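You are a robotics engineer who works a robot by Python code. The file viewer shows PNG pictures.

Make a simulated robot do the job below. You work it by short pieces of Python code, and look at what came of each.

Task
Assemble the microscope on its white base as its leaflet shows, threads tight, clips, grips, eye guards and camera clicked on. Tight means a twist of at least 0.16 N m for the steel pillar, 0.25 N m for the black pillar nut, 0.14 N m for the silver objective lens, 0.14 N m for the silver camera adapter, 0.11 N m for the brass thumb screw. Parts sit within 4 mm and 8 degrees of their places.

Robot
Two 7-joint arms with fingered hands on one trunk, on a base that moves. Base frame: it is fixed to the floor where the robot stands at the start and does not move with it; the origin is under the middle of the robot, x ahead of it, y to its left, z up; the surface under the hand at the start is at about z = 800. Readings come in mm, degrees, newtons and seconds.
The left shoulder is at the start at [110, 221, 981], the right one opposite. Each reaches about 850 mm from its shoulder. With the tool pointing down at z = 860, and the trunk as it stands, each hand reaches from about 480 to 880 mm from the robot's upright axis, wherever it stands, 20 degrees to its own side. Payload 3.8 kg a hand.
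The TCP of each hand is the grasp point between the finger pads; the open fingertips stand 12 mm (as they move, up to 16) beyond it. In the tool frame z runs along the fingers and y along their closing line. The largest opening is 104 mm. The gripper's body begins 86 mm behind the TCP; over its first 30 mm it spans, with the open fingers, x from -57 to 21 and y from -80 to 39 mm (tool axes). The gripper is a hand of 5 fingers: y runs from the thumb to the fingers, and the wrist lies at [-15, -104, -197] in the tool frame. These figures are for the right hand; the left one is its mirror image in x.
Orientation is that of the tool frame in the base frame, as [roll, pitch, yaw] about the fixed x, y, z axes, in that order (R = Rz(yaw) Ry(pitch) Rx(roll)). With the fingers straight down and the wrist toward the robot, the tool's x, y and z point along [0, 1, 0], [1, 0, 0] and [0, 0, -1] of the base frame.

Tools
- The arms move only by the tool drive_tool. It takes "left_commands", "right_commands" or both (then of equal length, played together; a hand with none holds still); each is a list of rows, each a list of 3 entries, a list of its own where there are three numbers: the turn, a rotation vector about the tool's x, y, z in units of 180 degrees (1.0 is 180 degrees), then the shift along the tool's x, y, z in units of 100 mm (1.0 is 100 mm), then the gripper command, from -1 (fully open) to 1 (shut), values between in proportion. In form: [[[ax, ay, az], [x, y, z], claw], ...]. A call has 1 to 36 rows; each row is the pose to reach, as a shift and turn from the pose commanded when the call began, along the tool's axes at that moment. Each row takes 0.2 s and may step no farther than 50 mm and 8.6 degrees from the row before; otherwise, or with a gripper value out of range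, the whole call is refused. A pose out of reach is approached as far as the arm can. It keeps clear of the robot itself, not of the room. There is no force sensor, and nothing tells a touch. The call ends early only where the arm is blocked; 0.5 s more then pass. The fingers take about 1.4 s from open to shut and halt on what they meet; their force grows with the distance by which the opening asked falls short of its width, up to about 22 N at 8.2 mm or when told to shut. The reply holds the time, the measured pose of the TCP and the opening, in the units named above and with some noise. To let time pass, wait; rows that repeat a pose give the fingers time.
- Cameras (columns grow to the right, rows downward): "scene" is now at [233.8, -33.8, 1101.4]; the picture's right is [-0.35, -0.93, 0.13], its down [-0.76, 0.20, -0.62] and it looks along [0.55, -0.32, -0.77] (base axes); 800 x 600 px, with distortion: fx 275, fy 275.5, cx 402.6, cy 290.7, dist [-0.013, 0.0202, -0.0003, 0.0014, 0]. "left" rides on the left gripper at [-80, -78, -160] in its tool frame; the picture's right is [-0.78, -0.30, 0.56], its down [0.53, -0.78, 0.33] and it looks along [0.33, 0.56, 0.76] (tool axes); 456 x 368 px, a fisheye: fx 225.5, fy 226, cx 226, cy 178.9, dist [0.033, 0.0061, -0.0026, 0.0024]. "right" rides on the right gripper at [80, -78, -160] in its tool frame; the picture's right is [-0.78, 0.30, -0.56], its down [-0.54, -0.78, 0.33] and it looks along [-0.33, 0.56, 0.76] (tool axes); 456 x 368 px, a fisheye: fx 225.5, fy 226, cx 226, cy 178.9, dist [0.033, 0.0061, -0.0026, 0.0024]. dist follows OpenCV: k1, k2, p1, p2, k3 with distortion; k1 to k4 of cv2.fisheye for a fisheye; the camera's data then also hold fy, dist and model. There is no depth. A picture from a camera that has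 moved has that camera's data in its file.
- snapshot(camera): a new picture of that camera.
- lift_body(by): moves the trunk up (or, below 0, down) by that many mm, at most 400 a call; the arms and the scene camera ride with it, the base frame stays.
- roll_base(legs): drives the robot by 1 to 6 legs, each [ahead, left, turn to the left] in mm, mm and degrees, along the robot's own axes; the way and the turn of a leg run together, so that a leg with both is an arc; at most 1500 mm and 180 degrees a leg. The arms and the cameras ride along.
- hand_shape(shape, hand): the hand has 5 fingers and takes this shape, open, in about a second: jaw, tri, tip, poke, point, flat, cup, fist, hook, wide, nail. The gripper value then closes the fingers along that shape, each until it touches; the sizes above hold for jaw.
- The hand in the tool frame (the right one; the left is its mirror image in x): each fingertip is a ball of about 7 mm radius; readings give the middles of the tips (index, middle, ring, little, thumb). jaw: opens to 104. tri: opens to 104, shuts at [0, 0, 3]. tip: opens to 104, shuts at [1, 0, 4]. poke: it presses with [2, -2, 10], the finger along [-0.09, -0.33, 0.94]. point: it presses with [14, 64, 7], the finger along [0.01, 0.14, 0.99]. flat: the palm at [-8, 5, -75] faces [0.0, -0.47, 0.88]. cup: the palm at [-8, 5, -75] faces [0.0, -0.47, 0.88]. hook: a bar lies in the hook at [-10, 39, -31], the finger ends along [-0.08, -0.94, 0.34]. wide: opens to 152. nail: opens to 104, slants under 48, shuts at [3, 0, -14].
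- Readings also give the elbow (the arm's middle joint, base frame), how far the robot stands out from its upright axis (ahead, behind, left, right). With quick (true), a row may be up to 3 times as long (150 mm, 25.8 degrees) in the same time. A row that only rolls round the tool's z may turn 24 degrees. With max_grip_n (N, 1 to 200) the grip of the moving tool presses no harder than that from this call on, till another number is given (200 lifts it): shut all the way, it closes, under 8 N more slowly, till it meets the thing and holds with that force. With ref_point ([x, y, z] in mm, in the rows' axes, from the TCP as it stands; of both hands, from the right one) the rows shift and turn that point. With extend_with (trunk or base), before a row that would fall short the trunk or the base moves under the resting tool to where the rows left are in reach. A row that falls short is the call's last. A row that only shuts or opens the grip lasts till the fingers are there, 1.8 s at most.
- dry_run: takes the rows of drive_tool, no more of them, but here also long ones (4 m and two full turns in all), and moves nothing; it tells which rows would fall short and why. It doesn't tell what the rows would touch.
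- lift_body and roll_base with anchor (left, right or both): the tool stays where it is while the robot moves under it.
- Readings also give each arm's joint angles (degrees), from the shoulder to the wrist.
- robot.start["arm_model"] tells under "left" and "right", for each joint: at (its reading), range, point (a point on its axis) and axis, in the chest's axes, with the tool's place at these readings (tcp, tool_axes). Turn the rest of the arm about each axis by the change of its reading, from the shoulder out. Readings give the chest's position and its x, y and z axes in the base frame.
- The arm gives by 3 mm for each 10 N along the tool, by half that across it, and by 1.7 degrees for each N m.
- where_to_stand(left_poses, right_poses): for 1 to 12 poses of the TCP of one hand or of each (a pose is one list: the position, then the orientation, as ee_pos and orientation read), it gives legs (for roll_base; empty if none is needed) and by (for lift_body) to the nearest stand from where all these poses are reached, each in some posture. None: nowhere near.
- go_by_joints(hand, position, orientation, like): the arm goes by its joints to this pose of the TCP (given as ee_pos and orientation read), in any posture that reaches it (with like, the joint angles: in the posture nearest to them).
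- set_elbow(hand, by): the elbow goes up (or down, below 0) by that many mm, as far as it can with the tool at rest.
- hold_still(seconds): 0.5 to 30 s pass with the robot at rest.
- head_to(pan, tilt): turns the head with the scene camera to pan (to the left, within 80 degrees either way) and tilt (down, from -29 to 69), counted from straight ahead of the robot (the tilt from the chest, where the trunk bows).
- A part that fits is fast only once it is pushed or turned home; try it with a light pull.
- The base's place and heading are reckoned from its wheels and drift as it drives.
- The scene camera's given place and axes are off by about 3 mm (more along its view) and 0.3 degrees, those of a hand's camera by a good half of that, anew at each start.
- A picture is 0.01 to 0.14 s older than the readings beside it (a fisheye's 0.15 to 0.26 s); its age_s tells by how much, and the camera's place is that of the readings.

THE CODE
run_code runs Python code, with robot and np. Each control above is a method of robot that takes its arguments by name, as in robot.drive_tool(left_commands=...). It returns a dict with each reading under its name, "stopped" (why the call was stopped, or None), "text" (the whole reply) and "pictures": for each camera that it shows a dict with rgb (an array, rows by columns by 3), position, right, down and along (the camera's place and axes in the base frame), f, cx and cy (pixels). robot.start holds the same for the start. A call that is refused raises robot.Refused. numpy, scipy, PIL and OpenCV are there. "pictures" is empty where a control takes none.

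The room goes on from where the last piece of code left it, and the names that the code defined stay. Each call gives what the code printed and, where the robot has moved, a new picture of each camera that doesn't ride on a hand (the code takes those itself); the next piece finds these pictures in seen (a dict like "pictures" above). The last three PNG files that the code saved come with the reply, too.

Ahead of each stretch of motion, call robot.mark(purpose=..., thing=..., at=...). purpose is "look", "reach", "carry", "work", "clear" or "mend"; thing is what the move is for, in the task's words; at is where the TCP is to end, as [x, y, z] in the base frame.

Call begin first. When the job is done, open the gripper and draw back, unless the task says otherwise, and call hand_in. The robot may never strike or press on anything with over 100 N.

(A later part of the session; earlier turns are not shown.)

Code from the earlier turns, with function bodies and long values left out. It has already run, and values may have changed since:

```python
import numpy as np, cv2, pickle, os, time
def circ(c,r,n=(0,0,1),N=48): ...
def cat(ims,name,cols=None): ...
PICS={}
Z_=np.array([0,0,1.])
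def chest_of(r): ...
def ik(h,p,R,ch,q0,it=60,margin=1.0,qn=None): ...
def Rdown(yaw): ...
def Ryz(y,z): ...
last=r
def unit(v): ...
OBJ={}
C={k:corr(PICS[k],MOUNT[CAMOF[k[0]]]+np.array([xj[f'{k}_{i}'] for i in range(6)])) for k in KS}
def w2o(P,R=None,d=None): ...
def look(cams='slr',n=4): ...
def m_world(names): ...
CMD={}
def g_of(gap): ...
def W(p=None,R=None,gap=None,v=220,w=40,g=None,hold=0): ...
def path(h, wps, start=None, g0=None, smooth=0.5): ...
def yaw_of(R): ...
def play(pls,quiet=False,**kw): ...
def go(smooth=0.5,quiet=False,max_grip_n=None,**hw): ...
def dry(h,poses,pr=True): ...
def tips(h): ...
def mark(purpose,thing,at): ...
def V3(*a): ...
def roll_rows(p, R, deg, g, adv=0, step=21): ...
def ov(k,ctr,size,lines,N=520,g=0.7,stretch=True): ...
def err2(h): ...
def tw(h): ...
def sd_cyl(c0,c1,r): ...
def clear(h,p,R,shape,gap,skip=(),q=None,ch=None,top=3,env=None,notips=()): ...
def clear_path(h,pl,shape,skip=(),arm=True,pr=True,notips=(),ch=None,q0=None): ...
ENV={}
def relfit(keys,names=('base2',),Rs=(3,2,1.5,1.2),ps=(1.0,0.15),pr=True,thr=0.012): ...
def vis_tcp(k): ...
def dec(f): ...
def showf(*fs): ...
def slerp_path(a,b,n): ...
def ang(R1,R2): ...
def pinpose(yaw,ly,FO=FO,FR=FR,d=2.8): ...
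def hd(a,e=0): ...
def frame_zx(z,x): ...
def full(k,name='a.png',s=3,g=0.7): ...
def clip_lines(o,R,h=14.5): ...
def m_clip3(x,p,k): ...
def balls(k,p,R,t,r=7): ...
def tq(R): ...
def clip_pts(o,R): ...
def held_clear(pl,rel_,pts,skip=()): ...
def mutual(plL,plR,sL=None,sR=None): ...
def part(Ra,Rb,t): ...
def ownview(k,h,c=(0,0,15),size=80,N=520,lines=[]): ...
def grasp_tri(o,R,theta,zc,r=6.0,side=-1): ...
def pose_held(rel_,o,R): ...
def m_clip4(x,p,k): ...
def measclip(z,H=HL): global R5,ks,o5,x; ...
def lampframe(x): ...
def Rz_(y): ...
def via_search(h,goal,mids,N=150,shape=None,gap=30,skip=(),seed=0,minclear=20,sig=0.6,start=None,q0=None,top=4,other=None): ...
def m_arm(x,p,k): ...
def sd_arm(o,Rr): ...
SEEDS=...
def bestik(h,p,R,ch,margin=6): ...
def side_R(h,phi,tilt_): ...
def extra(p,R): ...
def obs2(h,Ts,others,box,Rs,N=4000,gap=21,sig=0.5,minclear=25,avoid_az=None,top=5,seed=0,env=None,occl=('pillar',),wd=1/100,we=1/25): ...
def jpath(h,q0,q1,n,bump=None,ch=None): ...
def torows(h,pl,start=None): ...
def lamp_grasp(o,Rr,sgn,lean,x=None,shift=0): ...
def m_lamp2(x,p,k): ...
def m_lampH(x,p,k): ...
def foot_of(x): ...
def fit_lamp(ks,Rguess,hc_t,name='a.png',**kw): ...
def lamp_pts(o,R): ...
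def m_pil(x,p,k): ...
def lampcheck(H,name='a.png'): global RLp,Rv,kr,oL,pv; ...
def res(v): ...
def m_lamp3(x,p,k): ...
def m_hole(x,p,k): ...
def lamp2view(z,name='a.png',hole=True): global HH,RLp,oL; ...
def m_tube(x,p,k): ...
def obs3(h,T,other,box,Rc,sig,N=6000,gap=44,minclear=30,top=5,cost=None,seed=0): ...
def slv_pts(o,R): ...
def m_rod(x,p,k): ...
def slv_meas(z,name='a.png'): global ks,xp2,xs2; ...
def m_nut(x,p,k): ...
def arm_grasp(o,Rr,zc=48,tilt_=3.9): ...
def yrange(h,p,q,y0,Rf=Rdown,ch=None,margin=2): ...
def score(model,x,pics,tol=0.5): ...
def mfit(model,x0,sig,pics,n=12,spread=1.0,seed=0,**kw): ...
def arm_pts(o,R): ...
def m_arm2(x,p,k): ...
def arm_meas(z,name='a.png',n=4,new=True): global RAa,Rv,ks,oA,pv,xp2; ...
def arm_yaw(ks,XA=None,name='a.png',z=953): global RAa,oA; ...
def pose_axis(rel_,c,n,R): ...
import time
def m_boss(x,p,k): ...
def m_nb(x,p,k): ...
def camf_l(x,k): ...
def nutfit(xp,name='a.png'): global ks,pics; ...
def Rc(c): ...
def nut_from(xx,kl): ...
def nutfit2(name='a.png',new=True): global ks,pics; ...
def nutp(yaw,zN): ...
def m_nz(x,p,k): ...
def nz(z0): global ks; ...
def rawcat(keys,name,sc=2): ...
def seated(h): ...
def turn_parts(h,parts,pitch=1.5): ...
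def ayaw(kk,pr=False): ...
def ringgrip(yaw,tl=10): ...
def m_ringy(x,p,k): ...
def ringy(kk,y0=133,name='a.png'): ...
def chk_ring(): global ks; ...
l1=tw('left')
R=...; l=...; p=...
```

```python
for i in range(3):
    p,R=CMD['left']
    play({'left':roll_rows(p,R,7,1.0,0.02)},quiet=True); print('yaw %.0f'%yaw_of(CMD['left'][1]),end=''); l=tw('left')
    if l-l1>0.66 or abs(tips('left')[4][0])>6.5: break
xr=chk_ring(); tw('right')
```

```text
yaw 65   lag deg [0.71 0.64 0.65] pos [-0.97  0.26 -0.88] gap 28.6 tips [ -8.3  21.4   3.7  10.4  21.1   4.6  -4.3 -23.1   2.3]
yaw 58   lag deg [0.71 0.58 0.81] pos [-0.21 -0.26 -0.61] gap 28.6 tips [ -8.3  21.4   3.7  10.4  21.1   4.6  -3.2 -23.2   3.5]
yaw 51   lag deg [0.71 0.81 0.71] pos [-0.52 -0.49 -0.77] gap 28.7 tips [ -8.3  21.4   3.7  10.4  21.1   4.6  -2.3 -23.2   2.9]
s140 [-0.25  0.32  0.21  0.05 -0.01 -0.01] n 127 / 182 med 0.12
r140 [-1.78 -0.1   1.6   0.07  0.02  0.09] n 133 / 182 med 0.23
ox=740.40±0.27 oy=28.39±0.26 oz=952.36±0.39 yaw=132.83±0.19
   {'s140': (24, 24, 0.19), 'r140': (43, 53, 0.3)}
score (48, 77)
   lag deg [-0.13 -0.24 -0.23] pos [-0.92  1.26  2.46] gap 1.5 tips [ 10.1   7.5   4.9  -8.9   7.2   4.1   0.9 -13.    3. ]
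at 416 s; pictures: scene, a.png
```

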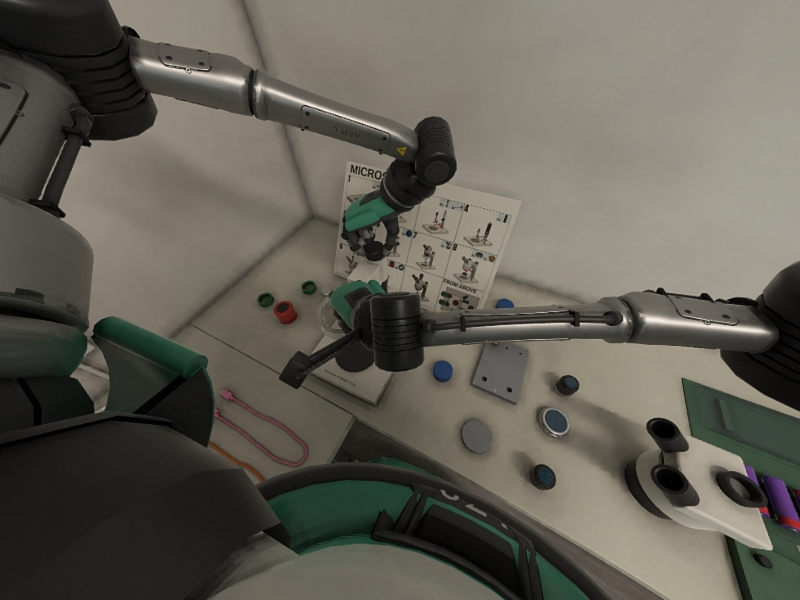

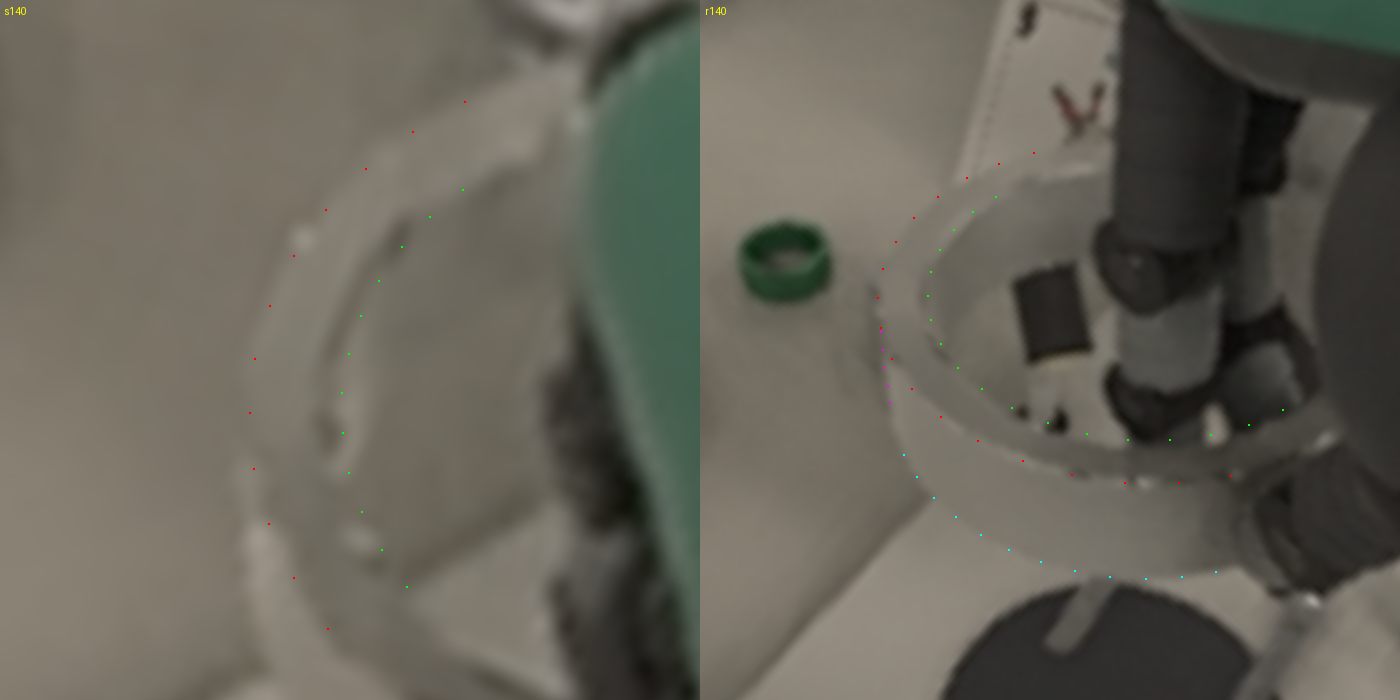

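```python
for n in ['side_R','bestik','track','jpath','slerp_path','via_search','clear','yrange','ik','held_clear','pose_held','relpose']:
    showf(globals()[n])
print(SEEDS); print(robot.start['arm_model']['left']['range'])
print(ENV.keys()); showf(sd_arm)
```

```text
side_R (h, phi, tilt_) :: z=hd(phi,-tilt_); if_false(h=='left')>52; >54; @52; @54; y=phi((90+-90)); return Ryz(y,z) 

bestik (h, p, R, ch, margin=6) :: b=(1000000000.0, None); @24; s=next(SEEDS[h]); app ch; app s; CALL_INTRINSIC_1; q=ik(*[h]+w2o(p,R),dict('it', 'margin')['70', 'margin'])#0; e=#1; if_false(e<b[0])>114; b=(e,q); @114; if_true(e<0.3)>130; >24; @130; SEEDS[h]; return b; @136; return b 

track (h, q, poses, ch=None, margin=1) :: if_true(ch)>48; ch; @48; ch=chest_of(last); emax=0; @68; x=next(poses); app x[:2]; >68; @86; poses; @96; p=next([])#0; R=#1; app ch; app q; CALL_INTRINSIC_1; q=ik(*[h]+w2o(p,R),dict('it', 'margin')['40', 'margin'])#0; e=#1; emax=max(emax,e); >96; @194; []; return (q,emax) 

jpath (h, q0, q1, n, bump=None, ch=None) :: if_true(ch)>48; ch; @48; ch=chest_of(last); out=[]; @112; t=next(np.linspace(0,1,(n+1))[1:]); if_not_none(bump)>146; >264; @146; @264; q=(0+(np.array(bump)*np.sin((np.pi*t)))); out.append(o2w(*fk(h,q,ch)[:2])); >112; @346; (q0+((q1-q0)*t)); return out 

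slerp_path (a, b, n) :: rv=rvec((b[1]@a[1].T)); @130; t=next(np.linspace(0,1,(n+1))[1:]); app ((a[0]+((b[0]-a[0])*t)),(Rot.from_rotvec((rv*t)).as_matrix()@a[1])); >130; @264; np.linspace(0,1,(n+1))[1:]; return [] 

via_search (h, goal, mids, N=150, shape=None, gap=30, skip=(), seed=0, minclear=20, sig=0.6, start=None, q0=None, top=4, other=None) :: rng=np.random.default_rng(seed); if_true(start)>96; start; @96; start=CMD[h]; if_not_none(q0)>164; >166; @164; @166; out=[]; ch=chest_of(last); env=dict(ENV); if_none(other)>266; env['other']=sd_spheres(other); @266; cands=[]; @292; i=next(range(N)); Rm_=(Rot.from_rotvec(((rng.normal(size=3)*sig)*i>0)).as_matrix()@part(start[1],goal[1],0.5)); pm=np.array(mids[(i%len(mids))],float); cands.append(((ang(Rm_,start[1])+ang(Rm_,goal[1])),pm,Rm_)); >292; @636; range(N); cands.sort(key={return t[0]}); @676; c=next(cands)#0; pm=#1; Rm_=#2; ps=(slerp_path(start,(pm,Rm_),6)+slerp_path((pm,Rm_),goal,6)); q=q0; ok=True; w=(1000000000.0,); mq=1000000000.0; @774; p=next(ps)#0; R=#1; app ch; app q; CALL_INTRINSIC_1; q=ik(*[h]+w2o(p,R),dict('it', 'margin')['40', '2'])#0; e=#1; if_false(e>1)>872; ok=False; ps; >1006; @872; if_true(shape)>922; shape; @922; cl=clear(h,p,R,SHAPE[h],gap,q=q,skip=skip,top=1,env=env)[0]; if_false(cl[0]<w[0])>972; w=cl; @972; if_true(w[0]<minclear)>994; >774; @994; ok=False; cands; >1006; @1002; np.array(last[(h+'_joint angles')]); @1006; if_true(ok)>1024; >676; @1024; out.append((pm,Rm_)); print((len(out)-1),round(c),pm,'z',Rm_[(:,2)].round(2),'y',Rm_[(:,1)].round(2),q.round(),w); if_true(len(out)>=top)>1294; >676; @1294; return out; @1300; return out 

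clear (h, p, R, shape, gap, skip=(), q=None, ch=None, top=3, env=None, notips=()) :: S=hand_spheres(h,shape,gap)#0; N=#1; P=((S[(:,:3)]@R.T)+p); r=S[(:,3)]; if_none(q)>506; if_true(ch)>164; ch; @164; t=fk(h,q,chest_of(last),True)#0; Rt=#1; J=#2; AX=#3; if_not_none(ch)>214; >216; @214; @216; A=np.array(chain([J[1],J[3],J[4],J[5]],[]+(55, 62, 38, 30),5)); P=np.vstack([P,A[(:,:3)]]); r=np.r_[(r,A[(:,3)])]; N=np.r_[(N,(['arm']*len(A)))]; @506; o=[]; if_true(env)>538; env; @538; @568; nm=next(ENV.items())#0; f=#1; if_false(nm in skip)>596; >568; @596; d=(f(P)-r); if_false(nm in notips)>736; d=np.where(np.char.startswith(N,'tip'),1000.0,d); @736; i=d.argmin(); o.append((round(float(d[i]),1),nm,str(N[i]))); >568; @880; ENV.items(); return sorted(o)[:top] 

yrange (h, p, q, y0, Rf=<function Rdown at 0x7f5cb87ddf80>, ch=None, margin=2) :: if_true(ch)>48; ch; @48; ch=chest_of(last); out=[]; @58; s=next((-5, 5)); qq=q.copy(); y=y0; if_false(abs((y-y0))<330)>274; @132; app ch; app qq; CALL_INTRINSIC_1; q2=ik(*[h]+w2o(p,Rf((y+s))),dict('it', 'margin')['40', 'margin'])#0; e=#1; if_false(e>0.5)>224; >274; @224; qq=q2; y=(y+=s); if_false(abs((y-y0))<330)>274; >132; @274; out.append((y,qq.round().tolist())); >58; @370; (-5, 5); return out 

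ik (h, p, R, ch, q0, it=60, margin=1.0, qn=None) :: m=_AM[h]; lo=(m['rng'][(:,0)]+margin); hi=(m['rng'][(:,1)]-margin); q=np.clip(np.array(q0,float),lo,hi); @190; k=next(range(it)); t=fk(h,q,ch,True)#0; Rt=#1; P=#2; AX=#3; e=np.r_[(((p-t)/200),rvec((R@Rt.T)))]; if_false(np.abs(e).max()<0.0003)>410; range(it); >1140; @410; J=np.vstack([(np.cross(AX,(t-P)).T/200),AX.T]); w=np.ones(7); @610; rep=next(range(3)); Jw=(J*w); dq=(w*(Jw.T@np.linalg.solve(((Jw@Jw.T)+(0.001*np.eye(6))),e))); bad=((q<=(lo+1e-06)&dq<0)|(q>=(hi-1e-06)&dq>0)); if_true(bad.any())>898; range(3); >916; @898; w[bad]=0; >610; @912; @916; dq=np.degrees(dq); s=min(1,(15/max(np.abs(dq).max(),1e-09))); q=np.clip((q+(dq*s)),lo,hi); >190; @1136; @1140; return (q,((np.linalg.norm(e[:3])*200)+np.degrees(np.linalg.norm(e[3:])))) 

held_clear (pl, rel_, pts, skip=()) :: worst={}; @28; i=next(enumerate(pl))#0; p=#1#0; R=#1; g=#2; P=pts((p+(R@rel_[0])),(R@rel_[1])); @130; nm=next(ENV.items())#0; f=#1; if_false(nm in skip)>154; >130; @154; d=float(f(P).min()); if_true(nm not in worst)>252; if_true(d<worst[nm][0])>252; >130; @252; worst[nm]=(round(d,1),nm,i); >130; @288; ENV.items(); >28; @296; enumerate(pl); print('held',sorted(worst.values())[:4]); return None 

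pose_held (rel_, o, R) :: Rt=(R@rel_[1].T); return ((o-(Rt@rel_[0])),Rt) 

relpose (h, o, Rr, o2, R2, frac=1.0) :: p=CMD[h]#0; R=#1; Q=Rot.from_rotvec((frac*rvec((R2@Rr.T)))).as_matrix(); return ((np.array(o2,float)+(Q@(p-o))),(Q@R)) 

{'right': [array([  99.,   56., -120.,  110.,   72., -110.,  146.]), array([ 107.,  104., -121.,  121.,   96.,  -46.,  -38.]), array([ 60.,  40., -60., 100.,   0., -60.,  60.]), array([ 30.,  20., -20., 100., -60., -80.,   0.]), array([  90.,   30., -100.,   90.,  130.,  -80.,   90.]), array([ 100.,   30., -110.,  100., -100.,   70.,  -30.])], 'left': [array([ 28., -15., -16.,  89., -37., -85.,  34.]), array([ 114.,   13., -127.,   92., -114.,   63.,  -71.]), array([ 43.,  55., -53., 101.,  78.,  -6., -55.]), array([  84.,   55., -103.,  104.,  -24.,   37.,  -93.]), array([ 71.,  24., -67.,  66.,  94., -68., -57.]), array([ 100.,   50., -110.,  100.,   80.,  -70.,   60.])]}
[[-66.0, 170.0], [-23.0, 147.0], [-147.0, 147.0], [2.0, 144.0], [-164.0, 164.0], [-115.0, 115.0], [-172.0, 172.0]]
dict_keys(['desk', 'wall', 'leaflet', 'base', 'pillar', 'holder', 'screw', 'blue1', 'blue2', 'riser', 'cam', 'lens', 'ep1', 'head', 'ep2', 'g1', 'g2', 'adapter', 'rack', 'clipR', 'plate', 'clipL', 'lampL', 'lampR', 'sleeve', 'arm'])
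sd_arm (o, Rr) :: F={return (o+(Rr@V3(u,v,w)))}; c=F(120.3,0,12); n=Rr[(:,2)]; ring={d=(P-c); h=(d@n); r=np.linalg.norm((d-(h[(:,None)]*n)),axis=1); q=np.stack([(np.abs((r-42.5))-4.5),(np.abs(h)-12)],1); return (np.linalg.norm(np.maximum(q,0),axis=1)+np.minimum(q.max(1),0))}; return sd_union(sd_cyl(F(0,0,0),F(0,0,60),22.3),sd_box(F(45,0,27),Rr,V3(26,20,27)),sd_cyl(F(46,-35,31),F(46,35,31),3),ring,sd_cyl(F(120,45,12),F(120,55,12),7))
at 416 s; pictures: none, as the robot has not moved
```

```python
YA=132.8; AOx=V3(740.4,28.35,952.0)
ENV['arm']=sd_arm(AOx,Rz_(YA)); ENV['nut']=sd_cyl(V3(740.6,28.3,1012),V3(740.6,28.3,1031),19)
SH=AOx+48*hd(YA)+V3(0,0,31.5); sv=hd(YA-90)   # sv points to base +v (left)
def Rshaft(h,psi):
    z=sv if h=='right' else -sv
    w=np.cos(np.radians(psi))*V3(0,0,1)+np.sin(np.radians(psi))*hd(YA)  # wrist side
    return Ryz(-w,z)
ch=chest_of(last)
for h in ('right','left'):
    for psi in range(-90,181,30):
        R=Rshaft(h,psi); p=SH-R[:,2]*42
        e,q=bestik(h,p,R,ch)
        print(h,psi,round(e,1),q.round().astype(int).tolist(),clear(h,p,R,'tri',34,q=q))
```

```text
right -90 0.0 [60, 10, -84, 62, 157, -70, 164] [(7.8, 'arm', 'tipI'), (26.2, 'pillar', 'tipT'), (32.2, 'nut', 'tipT')]
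right -60 0.0 [63, 16, -84, 76, 138, -57, 156] [(6.7, 'arm', 'tipM'), (25.8, 'nut', 'tipT'), (28.0, 'pillar', 'tipT')]
right -30 0.0 [67, 21, -87, 91, 114, -42, 155] [(11.0, 'arm', 'tipM'), (23.0, 'lampR', 'index'), (28.0, 'nut', 'tipT')]
right 0 0.0 [61, 24, -84, 103, 72, -37, 166] [(10.3, 'lampR', 'middle'), (11.0, 'arm', 'tipM'), (31.4, 'sleeve', 'tipI')]
right 30 0.0 [46, 24, -77, 109, 30, -39, 165] [(11.0, 'arm', 'tipM'), (18.5, 'lampR', 'middle'), (27.3, 'sleeve', 'tipI')]
right 60 0.0 [37, 23, -77, 109, -10, -32, 166] [(11.0, 'arm', 'tipM'), (11.9, 'lampR', 'little'), (25.3, 'pillar', 'tipI')]
right 90 0.0 [16, 16, -62, 101, -56, -14, 166] [(9.4, 'arm', 'tipT'), (19.9, 'lampR', 'little'), (25.5, 'pillar', 'tipM')]
right 120 0.0 [-7, -13, -26, 89, -66, 35, 119] [(10.2, 'arm', 'tipT'), (24.9, 'pillar', 'tipM'), (25.3, 'nut', 'tipI')]
right 150 0.0 [12, 1, -43, 74, 158, -47, -110] [(11.0, 'arm', 'tipM'), (24.1, 'nut', 'tipM'), (28.0, 'pillar', 'tipM')]
right 180 0.1 [24, 0, -47, 60, 158, -67, -132] [(11.1, 'arm', 'tipM'), (21.1, 'lampR', 'thumb'), (29.2, 'nut', 'tipM')]
left -90 30.5 [95, 52, -141, 64, -1, 109, -50] [(7.8, 'arm', 'tipI'), (26.1, 'pillar', 'tipT'), (32.1, 'nut', 'tipT')]
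left -60 0.0 [86, 55, -120, 60, -20, 109, -69] [(6.7, 'arm', 'tipM'), (25.7, 'nut', 'tipT'), (27.8, 'pillar', 'tipT')]
left -30 0.0 [102, 1, 134, 77, -115, -109, 36] [(11.0, 'arm', 'tipM'), (22.8, 'lampL', 'index'), (27.8, 'nut', 'tipT')]
left 0 0.0 [8, 38, 12, 91, 92, -109, 93] [(10.5, 'lampL', 'middle'), (11.0, 'arm', 'tipM'), (31.5, 'sleeve', 'tipI')]
left 30 0.0 [5, 19, 31, 98, 78, -109, 66] [(11.0, 'arm', 'tipM'), (19.3, 'lampL', 'middle'), (27.4, 'sleeve', 'tipI')]
left 60 0.0 [9, 3, 44, 98, 74, -109, 35] [(11.0, 'arm', 'tipM'), (12.2, 'lampL', 'little'), (25.1, 'pillar', 'tipI')]
left 90 0.0 [13, -3, 51, 91, 82, -108, 5] [(9.4, 'arm', 'tipT'), (20.9, 'lampL', 'little'), (25.3, 'pillar', 'tipM')]
left 120 0.0 [6, 9, 36, 78, 112, -99, -26] [(10.2, 'arm', 'tipT'), (24.7, 'pillar', 'tipM'), (25.1, 'nut', 'tipI')]
left 150 0.0 [12, 20, 19, 60, 135, -106, -61] [(8.2, 'cam', 'wrist'), (11.0, 'arm', 'tipM'), (23.9, 'nut', 'tipM')]
left 180 19.7 [42, 56, -78, 57, -158, -109, -123] [(11.1, 'arm', 'tipM'), (21.3, 'lampL', 'thumb'), (25.1, 'g2', 'wrist')]
at 416 s; pictures: none, as the robot has not moved
```

```python
RNG={h:np.array(robot.start['arm_model'][h]['range']) for h in ('left','right')}
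def marg(h,q): return float(np.minimum(q-RNG[h][:,0],RNG[h][:,1]-q).min())
def maxmargin(h,p,R,ch,n=14,seed=0,seeds=None):
    rng=np.random.default_rng(seed); out=[]
    S=list(seeds) if seeds is not None else list(SEEDS[h])+[rng.uniform(RNG[h][:,0]+20,RNG[h][:,1]-20) for i in range(n)]
    for s in S:
        q,e=ik(h,*w2o(p,R),ch,s,it=60,margin=1)
        if e>0.5: continue
        m=marg(h,q)
        while m<45:
            q2,e=ik(h,*w2o(p,R),ch,q,it=40,margin=m+3)
            if e>0.5: break
            q=q2; m=marg(h,q)
        out.append((round(m),q.round().astype(int).tolist()))
    out.sort(reverse=True); res=[]
    for m,q in out:
        if all(np.abs(np.array(q)-np.array(q2)).max()>60 for m2,q2 in res): res.append((m,q))
    return res[:3]
t0=time.time()
for h,ps in (('left',range(-60,151,30)),('right',range(-60,121,30))):
    for psi in ps:
        R=Rshaft(h,psi); p=SH-R[:,2]*45
        print(h,psi,maxmargin(h,p,R,ch,n=8))
print(time.time()-t0, last['left_joint angles'], last['right_joint angles'])
```

```text
left -60 [(8, [95, 51, -139, 59, -10, 107, -76]), (5, [81, 57, -111, 59, 156, -110, 114])]
left -30 [(26, [93, 68, -120, 77, -28, 89, -88]), (20, [76, 70, -97, 77, 144, -92, 97]), (7, [106, 5, 140, 77, 60, 105, -142])]
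left 0 [(44, [80, 81, -103, 90, -35, 70, -108]), (35, [19, 74, -30, 90, 129, -79, 82]), (13, [105, -1, 132, 90, -100, -102, 6])]
left 30 [(46, [-13, 63, 6, 98, -59, 69, -121]), (45, [-12, 61, 7, 98, 119, -70, 60]), (28, [90, 87, -119, 98, -22, 52, -143])]
left 60 [(46, [-15, 43, 17, 98, 117, -69, 31]), (28, [-6, 24, 28, 98, -83, 87, -143]), (17, [-49, 102, 4, 98, 24, 50, 155])]
left 90 [(46, [57, 82, -101, 90, 29, 61, 124]), (40, [-10, 29, 21, 90, 121, -75, -1]), (18, [81, 80, -129, 90, -146, -63, -59])]
left 120 [(40, [5, 63, -33, 77, 9, 75, 113]), (28, [-1, 23, 20, 77, 131, -87, -34]), (27, [67, 69, -120, 77, -136, -85, -87])]
left 150 [(18, [20, 53, -42, 60, 8, 97, 91]), (13, [45, 59, -88, 60, -148, -102, -102]), (13, [10, 30, 4, 59, 151, -101, -68])]
right -60 [(40, [73, 17, -98, 77, -25, 52, -33]), (19, [67, 17, -89, 77, 144, -55, 153]), (10, [97, 5, -134, 77, -154, -53, 117])]
right -30 [(45, [68, 22, -89, 91, -63, 41, -26]), (28, [80, 21, -104, 91, 136, -33, 144]), (19, [23, -4, -32, 91, 62, -86, 153])]
right 0 [(41, [75, 24, -99, 103, -103, 25, -8]), (28, [22, 5, -43, 103, 50, -70, 143]), (18, [103, 12, -129, 103, 119, 1, 154])]
right 30 [(34, [22, 14, -54, 110, 31, -50, 138]), (16, [33, 20, -64, 110, -148, 45, -30]), (4, [108, 3, -138, 110, 160, 30, 98])]
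right 60 [(35, [11, 12, -52, 109, 10, -32, 120]), (31, [76, 20, -115, 109, -25, -43, -141]), (10, [87, 14, -126, 109, 154, 47, 53])]
right 90 [(42, [55, 22, -102, 102, 121, 43, 23]), (35, [9, 12, -53, 102, -32, -8, 134]), (27, [71, 16, -119, 102, -53, -55, -145])]
right 120 [(43, [34, 20, -82, 89, 68, 36, 32]), (32, [24, 17, -69, 89, -130, -28, -140]), (22, [0, -1, -38, 89, 142, -25, -77])]
12.901081323623657 [115.4, 38.6, -121.6, 106.3, -91.7, 103.4, -23.9] [81.8, 5.8, -101.3, 114.4, 30.7, -62.0, 72.0]
at 416 s; pictures: none, as the robot has not moved
```

```python
print(OBJ['blue1'][1],OBJ['blue2'][1])
B1=V3(552.1,-45.9,816); B2=V3(647.3,-268.2,816)
pL,RL=CMD['left']; pR,RR=CMD['right']
plR=path('right',[W(pR,RR,gap=28),W(pR-RR[:,2]*28,RR,v=120),W(V3(585,20,1030),gap=40),W(V3(575,-225,960),Rdown(-55),gap=58),W(B2+V3(0,0,32),Rdown(-55),v=180)],g0=0.85)
plL=path('left',[W(pL,RL,gap=52),W(pL+V3(0,0,35),v=100,hold=1.0),W(V3(640,-10,1050),v=140),W(V3(560,-40,930),Rdown(25),gap=58,v=160),W(B1+V3(0,0,32),Rdown(25),v=120)],g0=g_of(30))
print(len(plL),len(plR))
clear_path('right',plR,'tri'); clear_path('left',plL,'tri'); mutual(plL,plR); dry('left',plL); dry('right',plR)
mutual([(B1+V3(0,0,-2),Rdown(25),0)],[(B2+V3(0,0,-2),Rdown(-55),0)])
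```

```text
{'x': 552.1466788375362, 'y': -45.90966329656151, 'z': 797.4619245221717, 'h': 18.06127760578568, 'r': 20.753439296033743} {'x': 647.2634861140564, 'y': -268.20561560716015, 'z': 798.1265127298617, 'h': 18.31512976758922, 'r': 20.56078572781232}
23 20
right clear [(-1.7, 'arm', 'tipT', 0), (22.5, 'leaflet', 'thumb', 19), (25.3, 'blue2', 'tipM', 19), (37.0, 'desk', 'tipM', 19), (57.4, 'wall', 'middle', 19)] ik 0.0 rows 20
left clear [(-1.3, 'nut', 'tipT', 0), (4.8, 'arm', 'tipM', 0), (12.9, 'pillar', 'tipM', 0), (25.2, 'blue1', 'tipM', 22), (37.0, 'desk', 'tipM', 22)] ik 0.1 rows 23
mutual (-17.4, 16, (np.int64(95), np.int64(90)))
left dry: left hand would fall short: row 17, 18, 19, 20, 21, 22, 23 (row 17: the arm would meet the other arm; short by 14.0 mm and 3.0 degrees; another posture of the arm reaches the last pose; with extend_with the robot looks for a place from which the rows are in reach)
right dry: every row is in reach
mutual (8.5, 0, (np.int64(95), np.int64(113)))
at 416 s; pictures: scene
```

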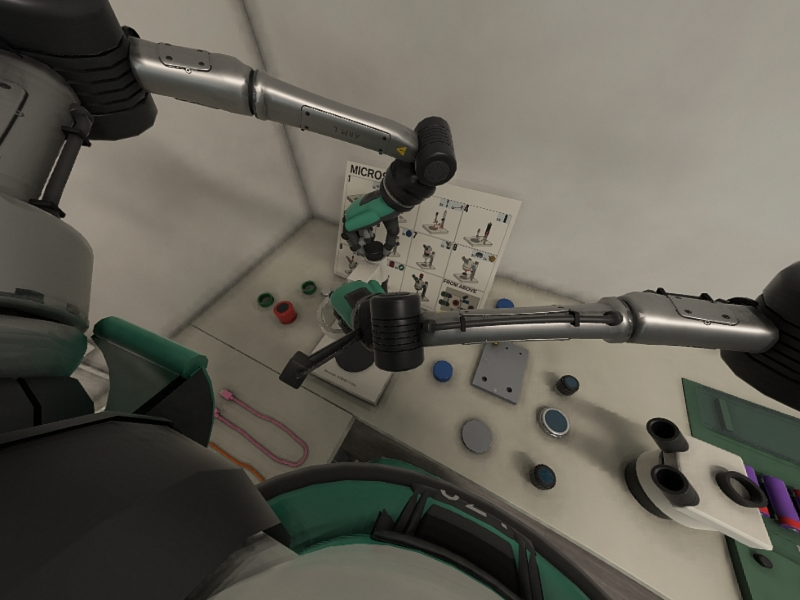

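```python
for yl in (-60,-40,-20,0,60,90,120):
    for yr in (-55,-30):
        print(yl,yr,end=' '); mutual(slerp_path(CMD['left'],(B1+V3(0,0,-2),Rdown(yl)),4) and [(B1+V3(0,0,-2),Rdown(yl),0)],[(B2+V3(0,0,-2),Rdown(yr),0)])
for yr in (-70,-55,-40,-30,-10): print(yr,clear('right',B2+V3(0,0,-2),Rdown(yr),'tri',56,skip=('desk','blue2')))
for yl in (-60,-40,-20,0,60): print(yl,clear('left',B1+V3(0,0,-2),Rdown(yl),'tri',56,skip=('desk','blue1')), maxmargin('left',B1+V3(0,0,-2),Rdown(yl),ch,seeds=[last['left_joint angles']]))
```

```text
-60 -55 mutual (116.1, 0, (np.int64(59), np.int64(90)))
-60 -30 mutual (96.2, 0, (np.int64(22), np.int64(95)))
-40 -55 mutual (116.4, 0, (np.int64(59), np.int64(90)))
-40 -30 mutual (95.8, 0, (np.int64(59), np.int64(95)))
-20 -55 mutual (83.7, 0, (np.int64(95), np.int64(112)))
-20 -30 mutual (95.8, 0, (np.int64(59), np.int64(95)))
0 -55 mutual (46.2, 0, (np.int64(95), np.int64(112)))
0 -30 mutual (66.2, 0, (np.int64(95), np.int64(90)))
60 -55 mutual (-27.0, 0, (np.int64(95), np.int64(90)))
60 -30 mutual (-17.6, 0, (np.int64(95), np.int64(95)))
90 -55 mutual (-23.4, 0, (np.int64(90), np.int64(90)))
90 -30 mutual (-22.4, 0, (np.int64(95), np.int64(95)))
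120 -55 mutual (-29.3, 0, (np.int64(90), np.int64(90)))
120 -30 mutual (-30.4, 0, (np.int64(90), np.int64(95)))
-70 [(13.5, 'leaflet', 'palm'), (55.2, 'holder', 'thumb'), (63.4, 'wall', 'middle')]
-55 [(22.3, 'leaflet', 'thumb'), (52.5, 'holder', 'thumb'), (57.8, 'wall', 'middle')]
-40 [(29.5, 'leaflet', 'palm'), (52.4, 'holder', 'thumb'), (55.6, 'wall', 'middle')]
-30 [(32.1, 'leaflet', 'palm'), (53.7, 'holder', 'thumb'), (56.1, 'wall', 'middle')]
-10 [(32.6, 'leaflet', 'palm'), (59.6, 'holder', 'thumb'), (60.4, 'wall', 'little')]
-60 [(42.7, 'holder', 'tipI'), (54.1, 'lampR', 'palm'), (56.4, 'base', 'little')] []
-40 [(49.4, 'lampR', 'palm'), (50.6, 'base', 'little'), (55.2, 'holder', 'tipI')] [(9, [93, 19, -138, 119, -153, 71, -48])]
-20 [(49.7, 'base', 'little'), (51.6, 'holder', 'tipT'), (52.4, 'lampR', 'palm')] [(16, [88, 16, -131, 115, -143, 83, -38])]
0 [(38.8, 'holder', 'tipT'), (49.6, 'base', 'middle'), (58.5, 'lampR', 'middle')] [(20, [85, 12, -127, 108, -130, 90, -26])]
60 [(23.8, 'holder', 'tipT'), (47.3, 'base', 'middle'), (67.1, 'lampR', 'index')] [(22, [85, 4, -123, 85, -91, 93, 7])]
at 416 s; pictures: none, as the robot has not moved
```

```python
def dry2(plL,plR):
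    n=max(len(plL),len(plR)); a=plL+[plL[-1]]*(n-len(plL)); b=plR+[plR[-1]]*(n-len(plR))
    idx=np.linspace(0,n-1,min(n,36)).round().astype(int)
    t=robot.dry_run(left_commands=torows('left',[a[i] for i in idx]),right_commands=torows('right',[b[i] for i in idx]))['text']
    print('dry2:','\n'.join(l for l in t.split('\n') if 'fingertips' not in l))
plR=path('right',[W(pR,RR,gap=28),W(pR-RR[:,2]*28,RR,v=120),W(V3(585,20,1030),gap=40),W(V3(585,-235,960),Rdown(-35),gap=58),W(B2+V3(0,0,32),Rdown(-35),v=180)],g0=0.85)
plL=path('left',[W(pL,RL,gap=52),W(pL+V3(0,0,35),v=100,hold=1.0),W(V3(650,10,1055),Rdown(20),v=140),W(V3(560,-30,940),Rdown(-5),gap=58,v=160),W(B1+V3(0,0,32),Rdown(-5),v=120)],g0=g_of(30))
clear_path('right',plR,'tri'); clear_path('left',plL,'tri'); mutual(plL,plR); dry2(plL,plR)
```

```text
right clear [(-1.6, 'arm', 'tipT', 0), (23.8, 'leaflet', 'palm', 14), (25.3, 'blue2', 'tipM', 16), (37.0, 'desk', 'tipM', 16), (55.3, 'wall', 'middle', 16)] ik 0.0 rows 17
left clear [(-1.3, 'nut', 'tipT', 0), (4.8, 'arm', 'tipM', 0), (12.8, 'pillar', 'tipM', 0), (25.2, 'blue1', 'tipM', 23), (37.0, 'desk', 'tipM', 23)] ik 0.1 rows 24
mutual (58.0, 0, (np.int64(54), np.int64(80)))
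dry2: every row is in reach
at 416 s; pictures: scene
```

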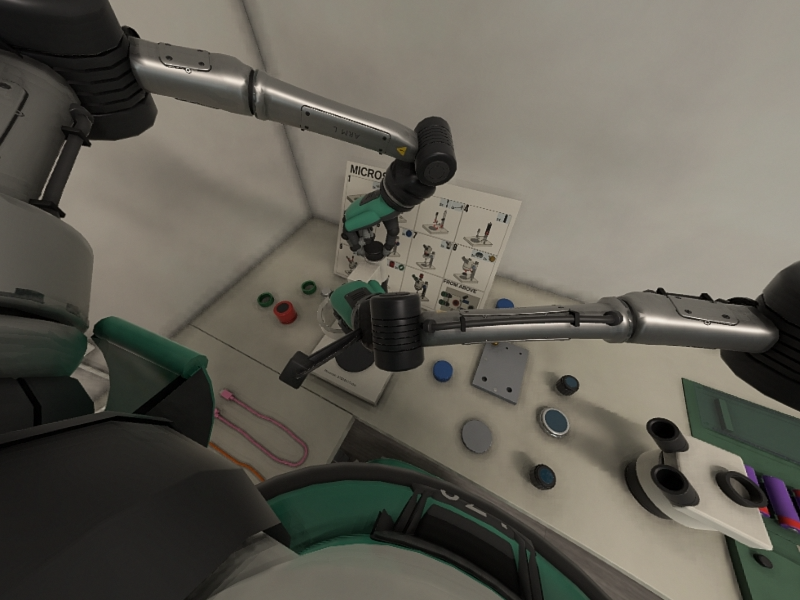

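```python
mark('clear','pillar nut',pL+V3(0,0,35))
play({'left':[(pL,RL,g_of(50))],'right':[(pR,RR,g_of(26))]},max_grip_n=200,quiet=True)
plR=path('right',[W(pR-RR[:,2]*28,RR,v=120),W(V3(585,20,1030),gap=40),W(V3(585,-235,960),Rdown(-35),gap=58),W(B2+V3(0,0,32),Rdown(-35),v=180)])
plL=path('left',[W(pL+V3(0,0,35),v=80,hold=0.8),W(V3(650,10,1055),Rdown(20),v=140),W(V3(560,-30,940),Rdown(-5),gap=58,v=160),W(B1+V3(0,0,32),Rdown(-5),v=120)])
mutual(plL,plR)
mark('reach','blue grips',B1+V3(0,0,-2))
play({'left':plL,'right':plR})
ks=look('slr'); relfit(ks[:1],names=('base2','sleeve','cam')); relfit(ks[1:2],names=('base2','blue1','holder')); relfit(ks[2:],names=('blue2','holder','screw'))
for k,h in zip(ks[1:],('left','right')): print(h,vis_tcp(k)[0]-CMD[h][0],np.mean([q[0] for q in err2(h)],0))
cat([ov(ks[1],B1,130,[circ(B1-V3(0,0,0.5),20.7)],N=600),ov(ks[2],B2,130,[circ(B2,20.7)],N=600)],'a.png',2)
```

```text
mutual (58.5, 0, (np.int64(54), np.int64(80)))
l t 422.6 p [552.33 -46.33 846.29] z [-0.001, 0.005, -1.0] yaw -5.0 err [ 0.23 -0.43 -1.71] [0.31 0.07 0.01] gap 56.5 q [93, 13, -128, 116, -127, 88, -28] elb [673, 134, 1236]
r t 422.6 p [ 645.61 -268.03  848.99] z [-0.001, -0.001, -1.0] yaw -34.8 err [-1.69  0.17  0.99] [-0.08  0.06  0.21] gap 57.4 q [77, 26, -102, 82, 41, -51, 70] elb [248, -273, 1168]
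s141 [ 1.02 -1.58  1.73  0.23 -0.16 -0.68] n 123 / 176 med 0.24
l141 [-1.76 -0.78 -3.89 -0.03 -0.25  0.08] n 112 / 210 med 0.19
r141 [-0.74  1.52  0.68  0.1  -0.04 -0.05] n 64 / 126 med 0.2
left [-0.99  0.23  3.52] [-0.77 -0.47 -1.32]
right [-1.86  1.23  1.21] [-1.69  0.8   1.77]
at 423 s; pictures: scene, a.png
```

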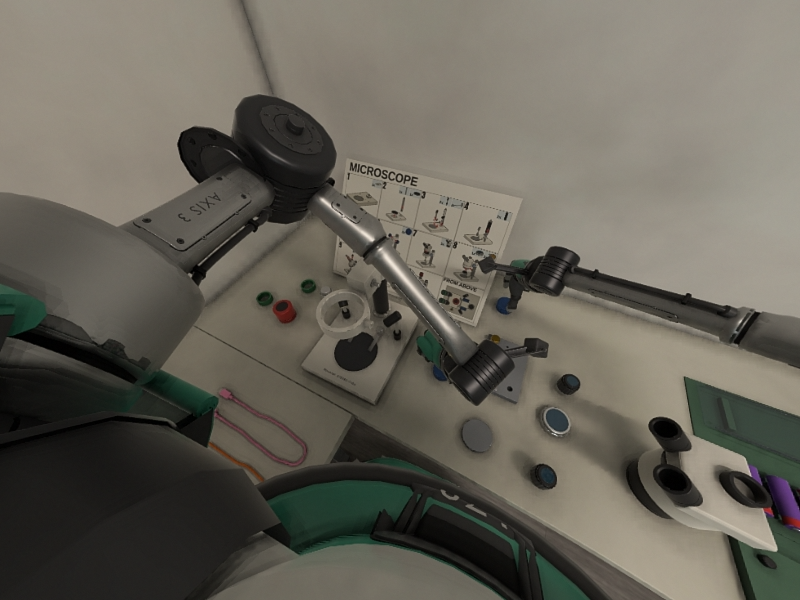

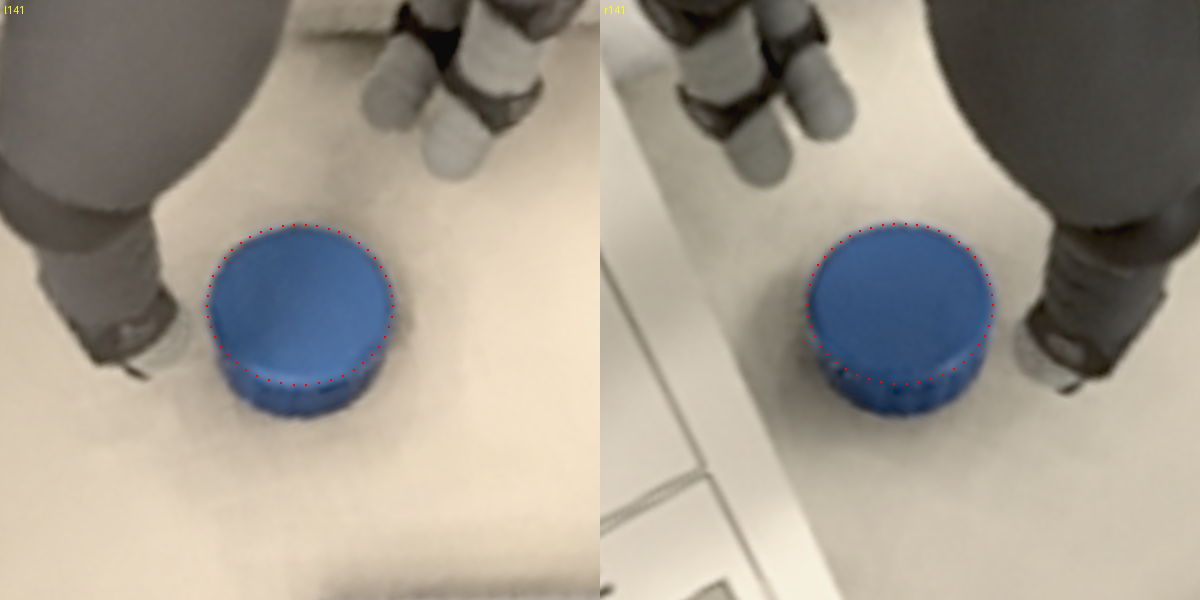

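```python
ks=look('slr'); 
k=ks[0]
names=('base2','sleeve','cam','ep2','lampL','lampR')
L=[e[0] for e in m_world(names)({},C[k],k)]
a=ov(k,V3(680,100,850),520,L,N=900)
relfit([k],names=('base2','cam','ep2','head'))
L=[e[0] for e in m_world(names)({},C[k],k)]
b=ov(k,V3(680,100,850),520,L,N=900)
cat([a,b],'a.png',2)
relfit(ks[1:2],names=('base2','blue1','holder')); relfit(ks[2:],names=('blue2','holder','screw'))
for k,h in zip(ks[1:],('left','right')): print(h,vis_tcp(k)[0]-CMD[h][0],np.mean([q[0] for q in err2(h)],0), PICS[k].get('age_s'))
```

```text
s142 [ 0.41  0.67  0.21  0.07 -0.05  0.04] n 299 / 358 med 0.17
l142 [-1.86 -0.83 -3.82 -0.04 -0.22  0.07] n 109 / 210 med 0.19
r142 [-0.77  1.55  0.81  0.09 -0.04 -0.03] n 66 / 126 med 0.2
left [-0.96  0.24  3.47] [-0.77 -0.47 -1.32] 0.247
right [-1.89  1.16  1.1 ] [-1.69  0.8   1.77] 0.22
at 423 s; pictures: a.png
```

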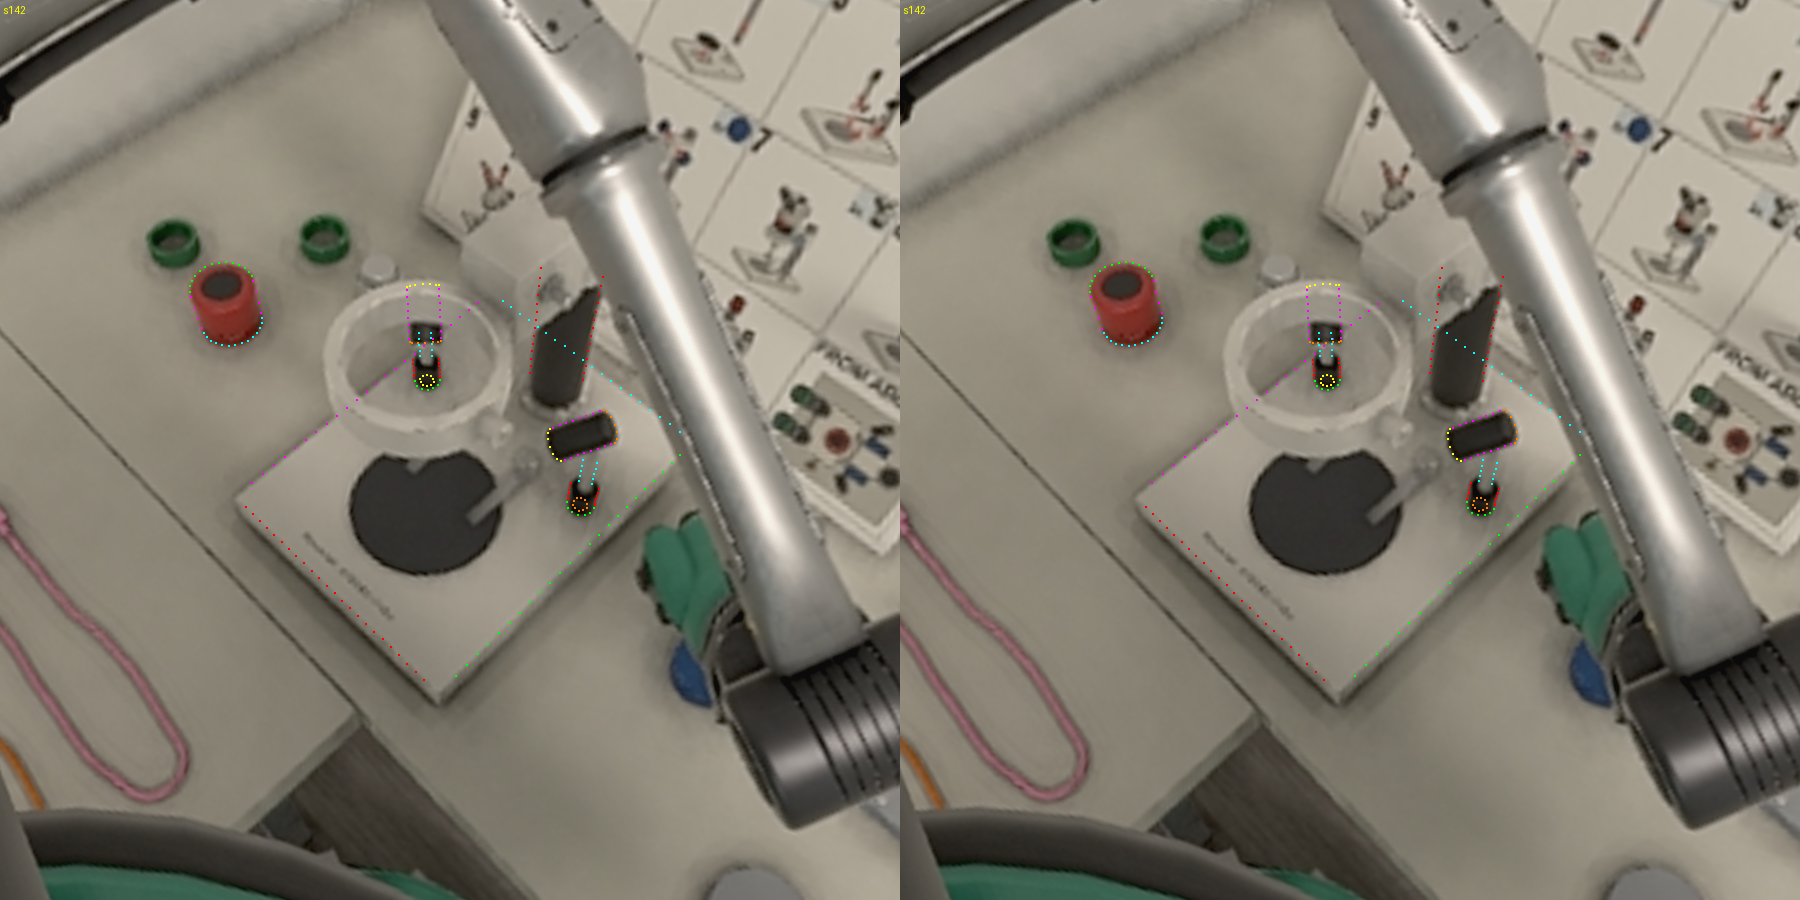

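```python
nin=unit([0,0.035,-1])
eL=V3(-0.85,-0.2,-1.2); eR=V3(-1.8,1.0,1.4)
gL=pose_axis((V3(0,-0.2,-2.3),nin),V3(552.1,-45.9,815.6)-eL,Z_,Rdown(-5))
gR=pose_axis((V3(0,-0.2,-2.3),nin),V3(647.3,-268.2,816.2)-eR,Z_,Rdown(-35))
print(gL,gR)
go(left=[W(*gL,gap=52,v=80)],right=[W(*gR,gap=52,v=80)])
play({'left':[gL+(1.0,)],'right':[gR+(1.0,)]},max_grip_n=14)
tw('left'); tw('right')
ks=look('slr'); relfit(ks[1:2],names=('base2','blue1','holder')); relfit(ks[2:],names=('blue2','holder','screw'))
cat([ov(ks[1],B1,130,[circ(B1-V3(0,0,0.5),20.7)],N=600),ov(ks[2],B2,130,[circ(B2,20.7)],N=600)],'a.png',2)
```

```text
(array([553.23, -45.72, 814.51]), array([[ 0.09,  1.  ,  0.03],
       [ 1.  , -0.09, -0.  ],
       [-0.  ,  0.03, -1.  ]])) (array([ 649.33, -269.36,  812.51]), array([[ 0.57,  0.82,  0.03],
       [ 0.82, -0.57, -0.02],
       [-0.  ,  0.03, -1.  ]]))
l t 423.9 p [551.53 -46.63 815.09] z [0.033, -0.006, -0.999] yaw -5.1 err [-1.7  -0.91  0.58] [-0.19  0.12 -0.1 ] gap 52.0 q [86, 12, -128, 111, -134, 90, -28] elb [663, 132, 1198]
r t 423.9 p [ 647.51 -268.02  814.09] z [0.026, -0.02, -0.999] yaw -34.9 err [-1.82  1.34  1.58] [-0.02  0.14  0.11] gap 51.7 q [73, 24, -103, 77, 34, -47, 74] elb [254, -265, 1150]
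l t 425.4 p [551.43 -46.43 815.09] z [0.033, -0.008, -0.999] yaw -5.1 err [-1.8  -0.71  0.58] [-0.29  0.13 -0.1 ] gap 36.0 q [86, 12, -128, 111, -134, 90, -28] elb [663, 132, 1198]
r t 425.4 p [ 647.31 -267.92  813.79] z [0.026, -0.02, -0.999] yaw -34.9 err [-2.02  1.44  1.28] [-0.02  0.14  0.11] gap 33.5 q [73, 24, -103, 77, 34, -47, 74] elb [254, -265, 1150]
   lag deg [-0.08 -0.11 -0.11] pos [-1.25 -1.07  0.  ] gap 36.0 tips [ -8.6  23.1   4.1   9.7  24.6   2.7   0.4 -26.    3.1]
   lag deg [0.11 0.19 0.12] pos [-2.12 -0.01  0.83] gap 33.5 tips [  9.8  24.1   3.9  -8.9  22.9   3.8  -0.1 -25.3   2.9]
l143 [-0.54  1.72 -0.91  0.13  0.11 -0.04] n 107 / 210 med 0.2
r143 [-1.96  0.17  0.13  0.16 -0.07 -0.04] n 55 / 126 med 0.29
at 425 s; pictures: scene, a.png
```

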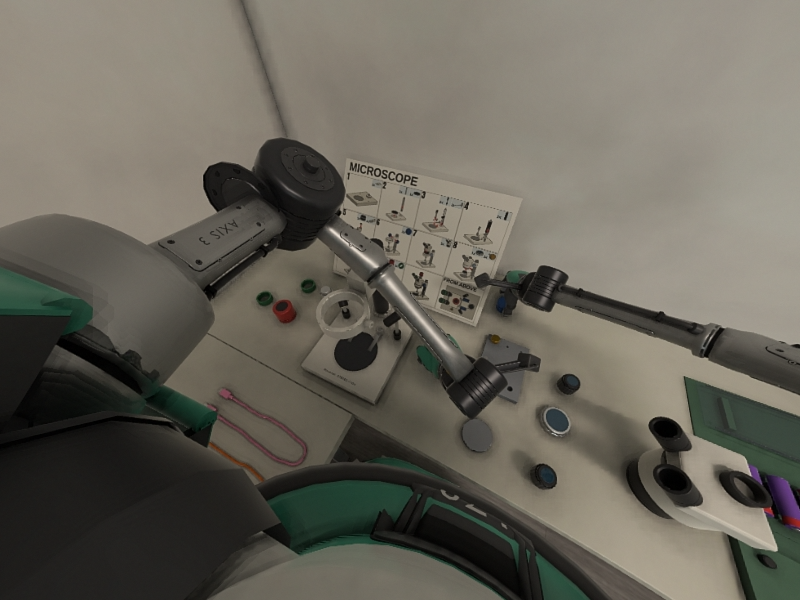

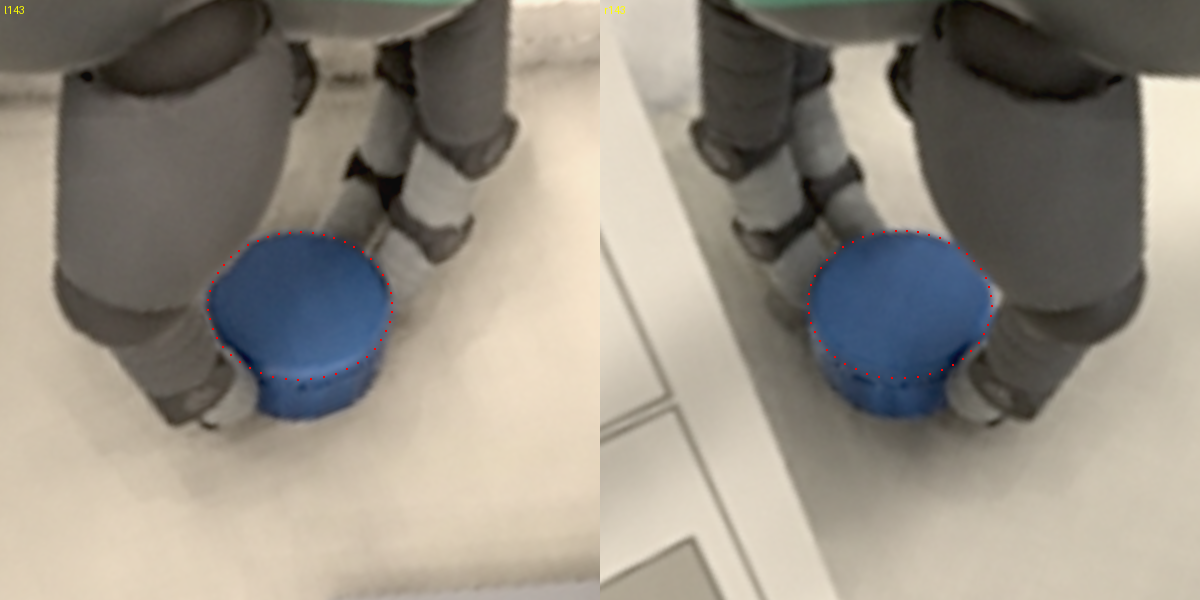

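```python
SH0=AOx+48*hd(133.8)+V3(0,0,31.5); sv0=hd(43.8)
ims=[ov(k,SH0+28*sv0,60,[],N=500) for k in ['l120','l121','l122','l124']]+[ov(k,SH0-28*sv0,60,[],N=500) for k in ['l125','l126','l127','l132']]
cat(ims,'a.png',4)
print([k for k in C if k in ('r57','r58','r59')])
cat([ov(k,SH0-28*sv0,60,[],N=500) for k in ['s121','s126','s128','s130']],'b.png',4)
```

```text
['r57', 'r58', 'r59']
at 425 s; pictures: a.png, b.png
```

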